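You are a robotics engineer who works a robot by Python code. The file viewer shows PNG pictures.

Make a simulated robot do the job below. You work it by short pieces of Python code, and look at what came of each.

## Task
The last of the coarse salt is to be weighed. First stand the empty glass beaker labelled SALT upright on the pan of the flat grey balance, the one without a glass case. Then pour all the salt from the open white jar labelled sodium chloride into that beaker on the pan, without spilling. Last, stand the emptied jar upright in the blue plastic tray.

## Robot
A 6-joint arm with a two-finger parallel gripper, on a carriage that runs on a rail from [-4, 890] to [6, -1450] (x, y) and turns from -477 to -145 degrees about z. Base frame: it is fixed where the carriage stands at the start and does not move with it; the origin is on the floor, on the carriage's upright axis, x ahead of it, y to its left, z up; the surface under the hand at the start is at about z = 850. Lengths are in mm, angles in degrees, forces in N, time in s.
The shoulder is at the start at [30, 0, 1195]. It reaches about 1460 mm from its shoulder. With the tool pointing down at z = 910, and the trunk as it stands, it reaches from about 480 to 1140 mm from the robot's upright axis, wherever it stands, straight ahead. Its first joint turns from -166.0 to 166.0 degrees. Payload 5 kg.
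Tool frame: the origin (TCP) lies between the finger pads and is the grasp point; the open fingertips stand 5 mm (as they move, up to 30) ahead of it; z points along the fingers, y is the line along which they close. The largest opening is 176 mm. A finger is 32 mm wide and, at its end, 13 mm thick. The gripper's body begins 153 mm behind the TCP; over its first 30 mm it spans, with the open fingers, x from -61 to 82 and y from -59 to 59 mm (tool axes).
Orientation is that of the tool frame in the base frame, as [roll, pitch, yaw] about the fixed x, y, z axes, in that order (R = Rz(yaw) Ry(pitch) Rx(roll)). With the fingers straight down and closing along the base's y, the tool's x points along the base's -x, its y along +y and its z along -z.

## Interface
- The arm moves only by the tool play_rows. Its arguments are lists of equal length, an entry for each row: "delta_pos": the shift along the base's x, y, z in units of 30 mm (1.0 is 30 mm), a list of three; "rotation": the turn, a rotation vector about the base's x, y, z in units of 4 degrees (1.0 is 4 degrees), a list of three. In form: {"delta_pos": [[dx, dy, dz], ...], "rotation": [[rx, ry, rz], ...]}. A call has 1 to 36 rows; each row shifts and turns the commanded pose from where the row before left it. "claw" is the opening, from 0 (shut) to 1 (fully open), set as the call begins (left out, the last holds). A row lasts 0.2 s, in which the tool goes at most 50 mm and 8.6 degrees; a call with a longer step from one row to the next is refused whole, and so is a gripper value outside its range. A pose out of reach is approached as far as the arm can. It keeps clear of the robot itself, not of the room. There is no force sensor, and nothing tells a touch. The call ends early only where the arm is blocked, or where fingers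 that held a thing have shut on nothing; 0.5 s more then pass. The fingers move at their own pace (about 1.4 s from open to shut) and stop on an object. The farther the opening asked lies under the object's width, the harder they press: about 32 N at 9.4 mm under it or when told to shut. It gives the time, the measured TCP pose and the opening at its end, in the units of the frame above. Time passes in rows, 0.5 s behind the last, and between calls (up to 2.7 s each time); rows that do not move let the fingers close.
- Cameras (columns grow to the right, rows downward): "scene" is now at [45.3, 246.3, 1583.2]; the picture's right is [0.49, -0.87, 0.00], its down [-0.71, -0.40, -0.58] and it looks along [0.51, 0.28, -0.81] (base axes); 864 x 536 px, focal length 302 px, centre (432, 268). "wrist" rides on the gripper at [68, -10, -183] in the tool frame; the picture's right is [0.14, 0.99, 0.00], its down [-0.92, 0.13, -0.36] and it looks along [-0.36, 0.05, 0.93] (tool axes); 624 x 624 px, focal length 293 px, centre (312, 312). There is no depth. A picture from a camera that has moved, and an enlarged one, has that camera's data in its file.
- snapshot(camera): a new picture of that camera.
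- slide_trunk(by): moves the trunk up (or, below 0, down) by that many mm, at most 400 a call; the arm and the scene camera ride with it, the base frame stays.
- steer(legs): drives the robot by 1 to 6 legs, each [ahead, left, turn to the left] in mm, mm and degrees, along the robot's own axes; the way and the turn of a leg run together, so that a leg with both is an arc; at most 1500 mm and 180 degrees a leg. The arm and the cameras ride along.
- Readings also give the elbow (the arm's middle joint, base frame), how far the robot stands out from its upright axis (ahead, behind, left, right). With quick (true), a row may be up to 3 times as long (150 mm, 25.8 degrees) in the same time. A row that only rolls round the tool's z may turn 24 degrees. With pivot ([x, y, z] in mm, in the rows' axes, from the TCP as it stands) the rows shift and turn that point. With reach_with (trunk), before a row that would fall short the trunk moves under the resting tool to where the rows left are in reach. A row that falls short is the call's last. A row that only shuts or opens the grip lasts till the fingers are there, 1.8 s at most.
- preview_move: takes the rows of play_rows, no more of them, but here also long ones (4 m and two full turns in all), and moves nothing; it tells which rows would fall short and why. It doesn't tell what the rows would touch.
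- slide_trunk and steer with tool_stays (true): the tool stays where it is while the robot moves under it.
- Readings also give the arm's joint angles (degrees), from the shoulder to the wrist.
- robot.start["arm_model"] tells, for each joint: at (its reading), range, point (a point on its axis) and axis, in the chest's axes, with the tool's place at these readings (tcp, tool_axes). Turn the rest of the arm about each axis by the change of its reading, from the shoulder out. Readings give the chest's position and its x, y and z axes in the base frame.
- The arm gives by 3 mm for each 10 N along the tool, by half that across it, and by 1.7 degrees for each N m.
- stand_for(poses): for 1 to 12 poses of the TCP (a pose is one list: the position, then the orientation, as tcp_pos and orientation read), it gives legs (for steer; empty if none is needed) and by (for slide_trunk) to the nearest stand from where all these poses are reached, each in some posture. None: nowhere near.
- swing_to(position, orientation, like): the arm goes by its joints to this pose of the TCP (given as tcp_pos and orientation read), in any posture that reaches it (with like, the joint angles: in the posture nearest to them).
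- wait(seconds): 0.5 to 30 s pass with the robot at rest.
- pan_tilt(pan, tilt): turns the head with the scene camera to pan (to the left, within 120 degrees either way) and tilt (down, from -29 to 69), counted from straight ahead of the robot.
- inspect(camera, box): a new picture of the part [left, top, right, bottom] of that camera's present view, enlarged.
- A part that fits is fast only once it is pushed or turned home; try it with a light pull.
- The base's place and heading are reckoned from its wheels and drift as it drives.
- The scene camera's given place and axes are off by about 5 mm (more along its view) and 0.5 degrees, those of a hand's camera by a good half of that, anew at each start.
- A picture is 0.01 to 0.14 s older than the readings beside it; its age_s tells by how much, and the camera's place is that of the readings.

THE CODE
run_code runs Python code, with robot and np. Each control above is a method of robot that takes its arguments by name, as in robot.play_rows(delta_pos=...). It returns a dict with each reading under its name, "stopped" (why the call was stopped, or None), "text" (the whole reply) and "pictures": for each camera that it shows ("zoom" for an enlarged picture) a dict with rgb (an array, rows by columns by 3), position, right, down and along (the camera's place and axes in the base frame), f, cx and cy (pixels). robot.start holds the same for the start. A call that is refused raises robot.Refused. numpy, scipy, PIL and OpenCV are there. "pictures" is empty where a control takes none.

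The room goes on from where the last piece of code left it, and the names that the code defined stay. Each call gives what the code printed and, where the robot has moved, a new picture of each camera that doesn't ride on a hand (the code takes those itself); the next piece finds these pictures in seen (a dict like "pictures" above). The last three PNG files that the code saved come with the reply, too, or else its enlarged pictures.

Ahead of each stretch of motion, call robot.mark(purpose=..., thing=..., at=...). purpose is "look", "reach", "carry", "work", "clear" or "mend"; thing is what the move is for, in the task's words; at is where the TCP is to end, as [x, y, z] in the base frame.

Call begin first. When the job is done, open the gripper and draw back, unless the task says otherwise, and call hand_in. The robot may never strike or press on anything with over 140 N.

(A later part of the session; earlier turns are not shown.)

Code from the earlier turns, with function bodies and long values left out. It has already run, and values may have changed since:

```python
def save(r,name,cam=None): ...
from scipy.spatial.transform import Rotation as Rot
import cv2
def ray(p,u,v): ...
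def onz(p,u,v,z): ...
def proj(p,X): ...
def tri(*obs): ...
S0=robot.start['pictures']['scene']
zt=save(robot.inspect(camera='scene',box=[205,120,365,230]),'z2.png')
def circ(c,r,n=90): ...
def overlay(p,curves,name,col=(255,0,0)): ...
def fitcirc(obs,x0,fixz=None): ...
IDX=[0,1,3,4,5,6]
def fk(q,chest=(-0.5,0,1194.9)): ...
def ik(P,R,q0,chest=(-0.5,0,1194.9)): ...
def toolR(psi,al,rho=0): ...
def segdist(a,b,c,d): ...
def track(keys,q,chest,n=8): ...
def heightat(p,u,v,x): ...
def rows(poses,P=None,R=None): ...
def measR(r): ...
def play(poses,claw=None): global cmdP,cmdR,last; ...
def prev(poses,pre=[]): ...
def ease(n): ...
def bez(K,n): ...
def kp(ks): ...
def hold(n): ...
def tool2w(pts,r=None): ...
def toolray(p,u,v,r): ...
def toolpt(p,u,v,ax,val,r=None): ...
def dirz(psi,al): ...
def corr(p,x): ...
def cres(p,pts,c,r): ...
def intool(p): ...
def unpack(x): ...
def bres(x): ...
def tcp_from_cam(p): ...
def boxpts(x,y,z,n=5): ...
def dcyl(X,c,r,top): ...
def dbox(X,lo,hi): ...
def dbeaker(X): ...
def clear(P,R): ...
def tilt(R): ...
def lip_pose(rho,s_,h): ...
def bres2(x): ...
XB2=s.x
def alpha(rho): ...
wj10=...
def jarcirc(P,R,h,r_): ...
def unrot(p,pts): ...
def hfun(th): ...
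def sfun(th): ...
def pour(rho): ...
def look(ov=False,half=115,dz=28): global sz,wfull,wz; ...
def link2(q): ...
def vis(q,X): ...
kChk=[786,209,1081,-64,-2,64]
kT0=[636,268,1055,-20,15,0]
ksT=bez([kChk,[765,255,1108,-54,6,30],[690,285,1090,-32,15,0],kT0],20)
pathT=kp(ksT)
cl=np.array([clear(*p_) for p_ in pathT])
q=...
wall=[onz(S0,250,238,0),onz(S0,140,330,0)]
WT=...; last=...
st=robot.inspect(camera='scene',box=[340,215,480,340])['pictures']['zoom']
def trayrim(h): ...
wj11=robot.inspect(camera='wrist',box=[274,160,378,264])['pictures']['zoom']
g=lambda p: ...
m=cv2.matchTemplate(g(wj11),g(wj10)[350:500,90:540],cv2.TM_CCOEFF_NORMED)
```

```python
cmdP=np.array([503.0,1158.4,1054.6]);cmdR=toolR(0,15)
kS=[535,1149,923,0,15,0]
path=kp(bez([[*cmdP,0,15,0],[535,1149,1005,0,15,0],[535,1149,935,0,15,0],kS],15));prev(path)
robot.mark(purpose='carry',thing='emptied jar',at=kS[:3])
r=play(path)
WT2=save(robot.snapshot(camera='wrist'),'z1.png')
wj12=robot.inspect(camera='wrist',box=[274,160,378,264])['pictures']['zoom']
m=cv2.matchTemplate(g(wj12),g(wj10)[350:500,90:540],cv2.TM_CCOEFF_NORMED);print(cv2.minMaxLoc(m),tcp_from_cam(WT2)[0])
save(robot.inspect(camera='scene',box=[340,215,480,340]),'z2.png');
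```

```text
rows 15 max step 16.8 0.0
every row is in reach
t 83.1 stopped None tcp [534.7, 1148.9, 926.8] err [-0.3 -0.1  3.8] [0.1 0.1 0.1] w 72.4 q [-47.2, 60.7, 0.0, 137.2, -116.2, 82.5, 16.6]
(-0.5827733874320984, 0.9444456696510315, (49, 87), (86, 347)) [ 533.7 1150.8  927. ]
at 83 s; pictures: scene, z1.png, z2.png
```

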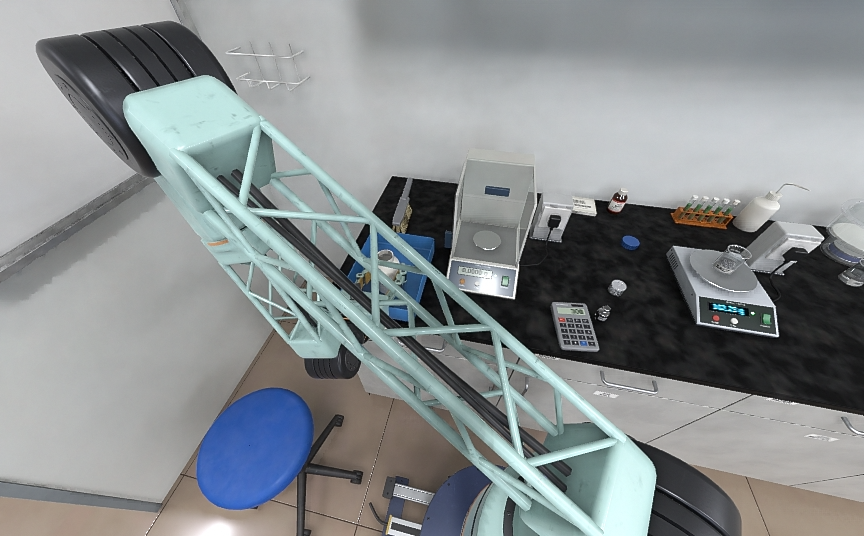

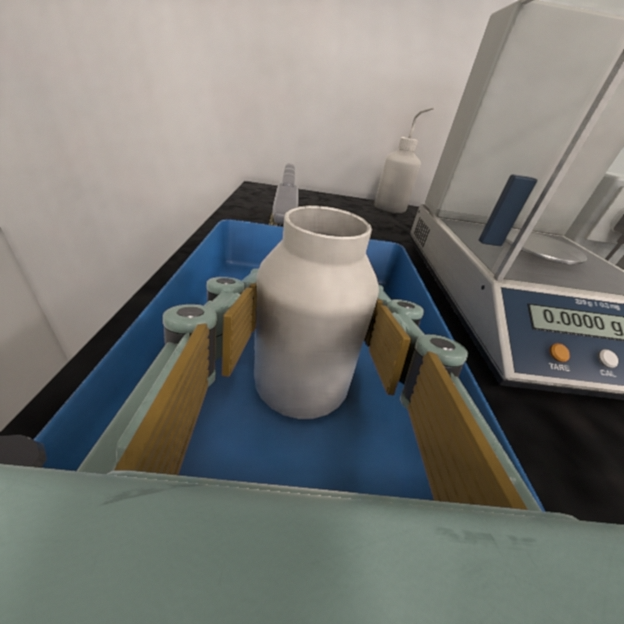

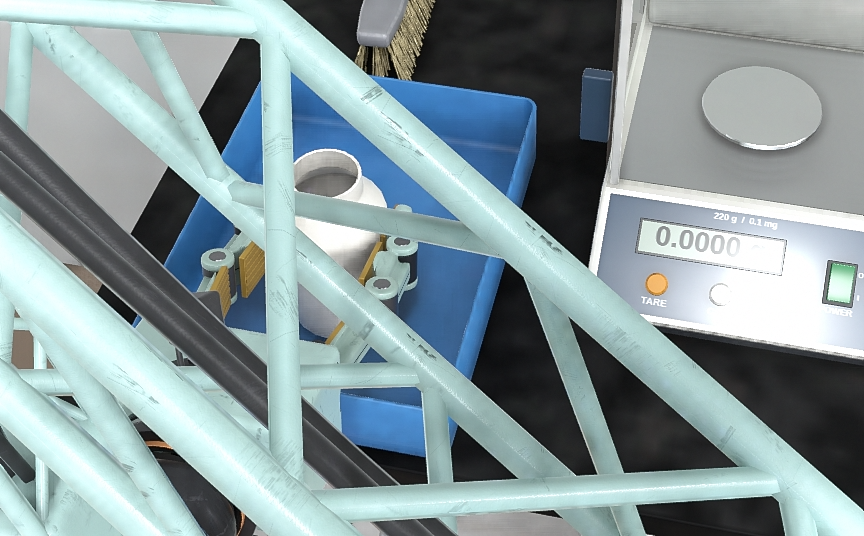

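```python
kE=[432,1175,1080,0,15,0]
path=hold(4)+kp(bez([kS,[480,1149,945,0,15,0],[440,1149,985,0,15,0],kE],14));prev(path)
robot.mark(purpose='clear',thing='emptied jar',at=kE[:3])
r=play(path,claw=0.66)
WE=save(robot.snapshot(camera='wrist'),'z1.png')
Jt=np.array([537,1150.]);overlay(corr(WE,XB2[:6]),[circ([*Jt,986],24.2),circ([*Jt,856],38)],'z1.png')
save(robot.inspect(camera='scene',box=[340,215,480,340]),'z2.png')
save(robot.inspect(camera='scene',box=[530,170,864,380]),'z3.png');
```

```text
rows 18 max step 21.9 0.0
every row is in reach
t 87.7 stopped None tcp [434.4, 1175.0, 1079.6] err [ 2.4  0.  -0.4] [-0.1  0.2  0.2] w 116.2 q [-59.6, 43.1, 0.0, 141.7, -101.7, 75.7, 4.7]
at 88 s; pictures: scene, z1.png, z2.png, z3.png
```

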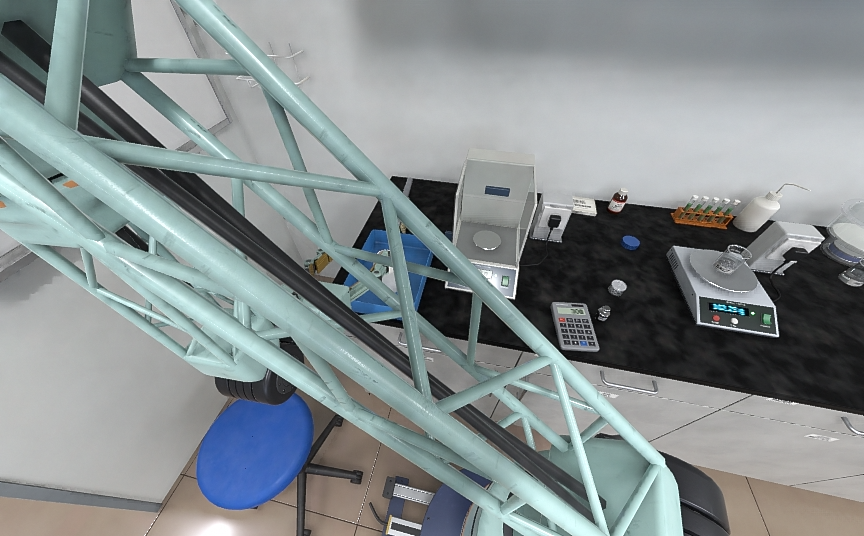

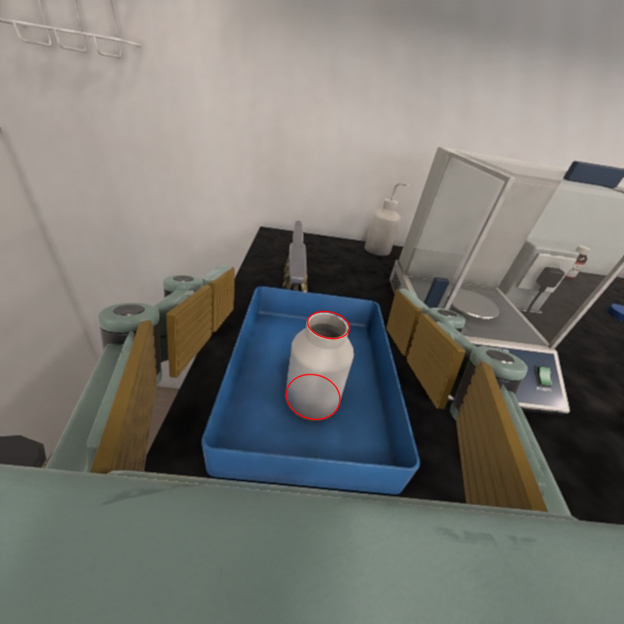

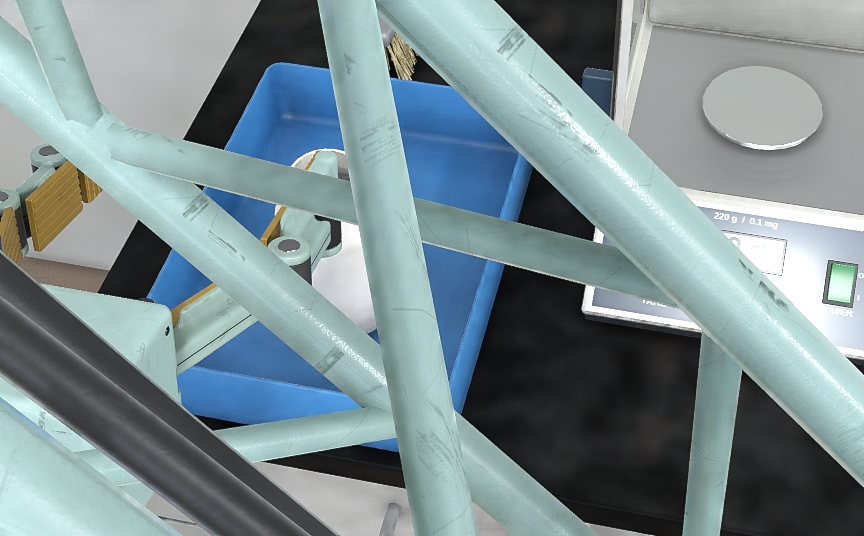

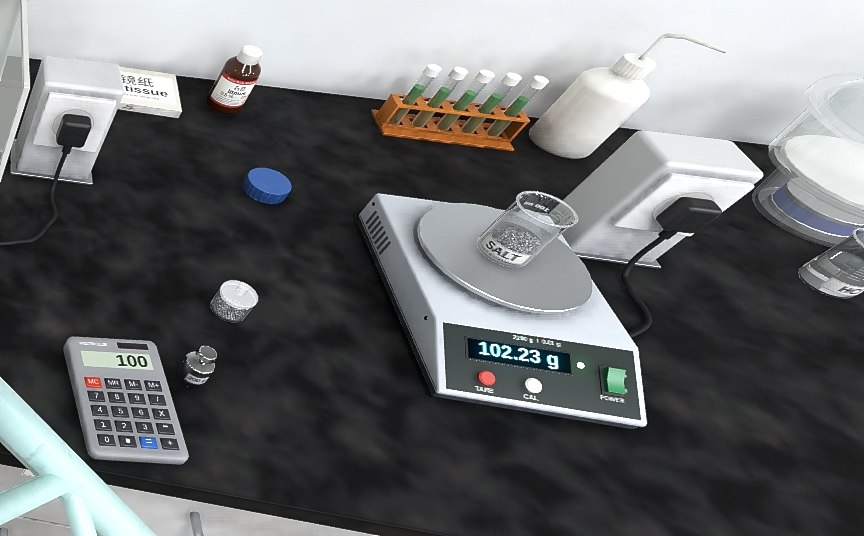

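Request:
hand_in()

```text
Handed in.
```

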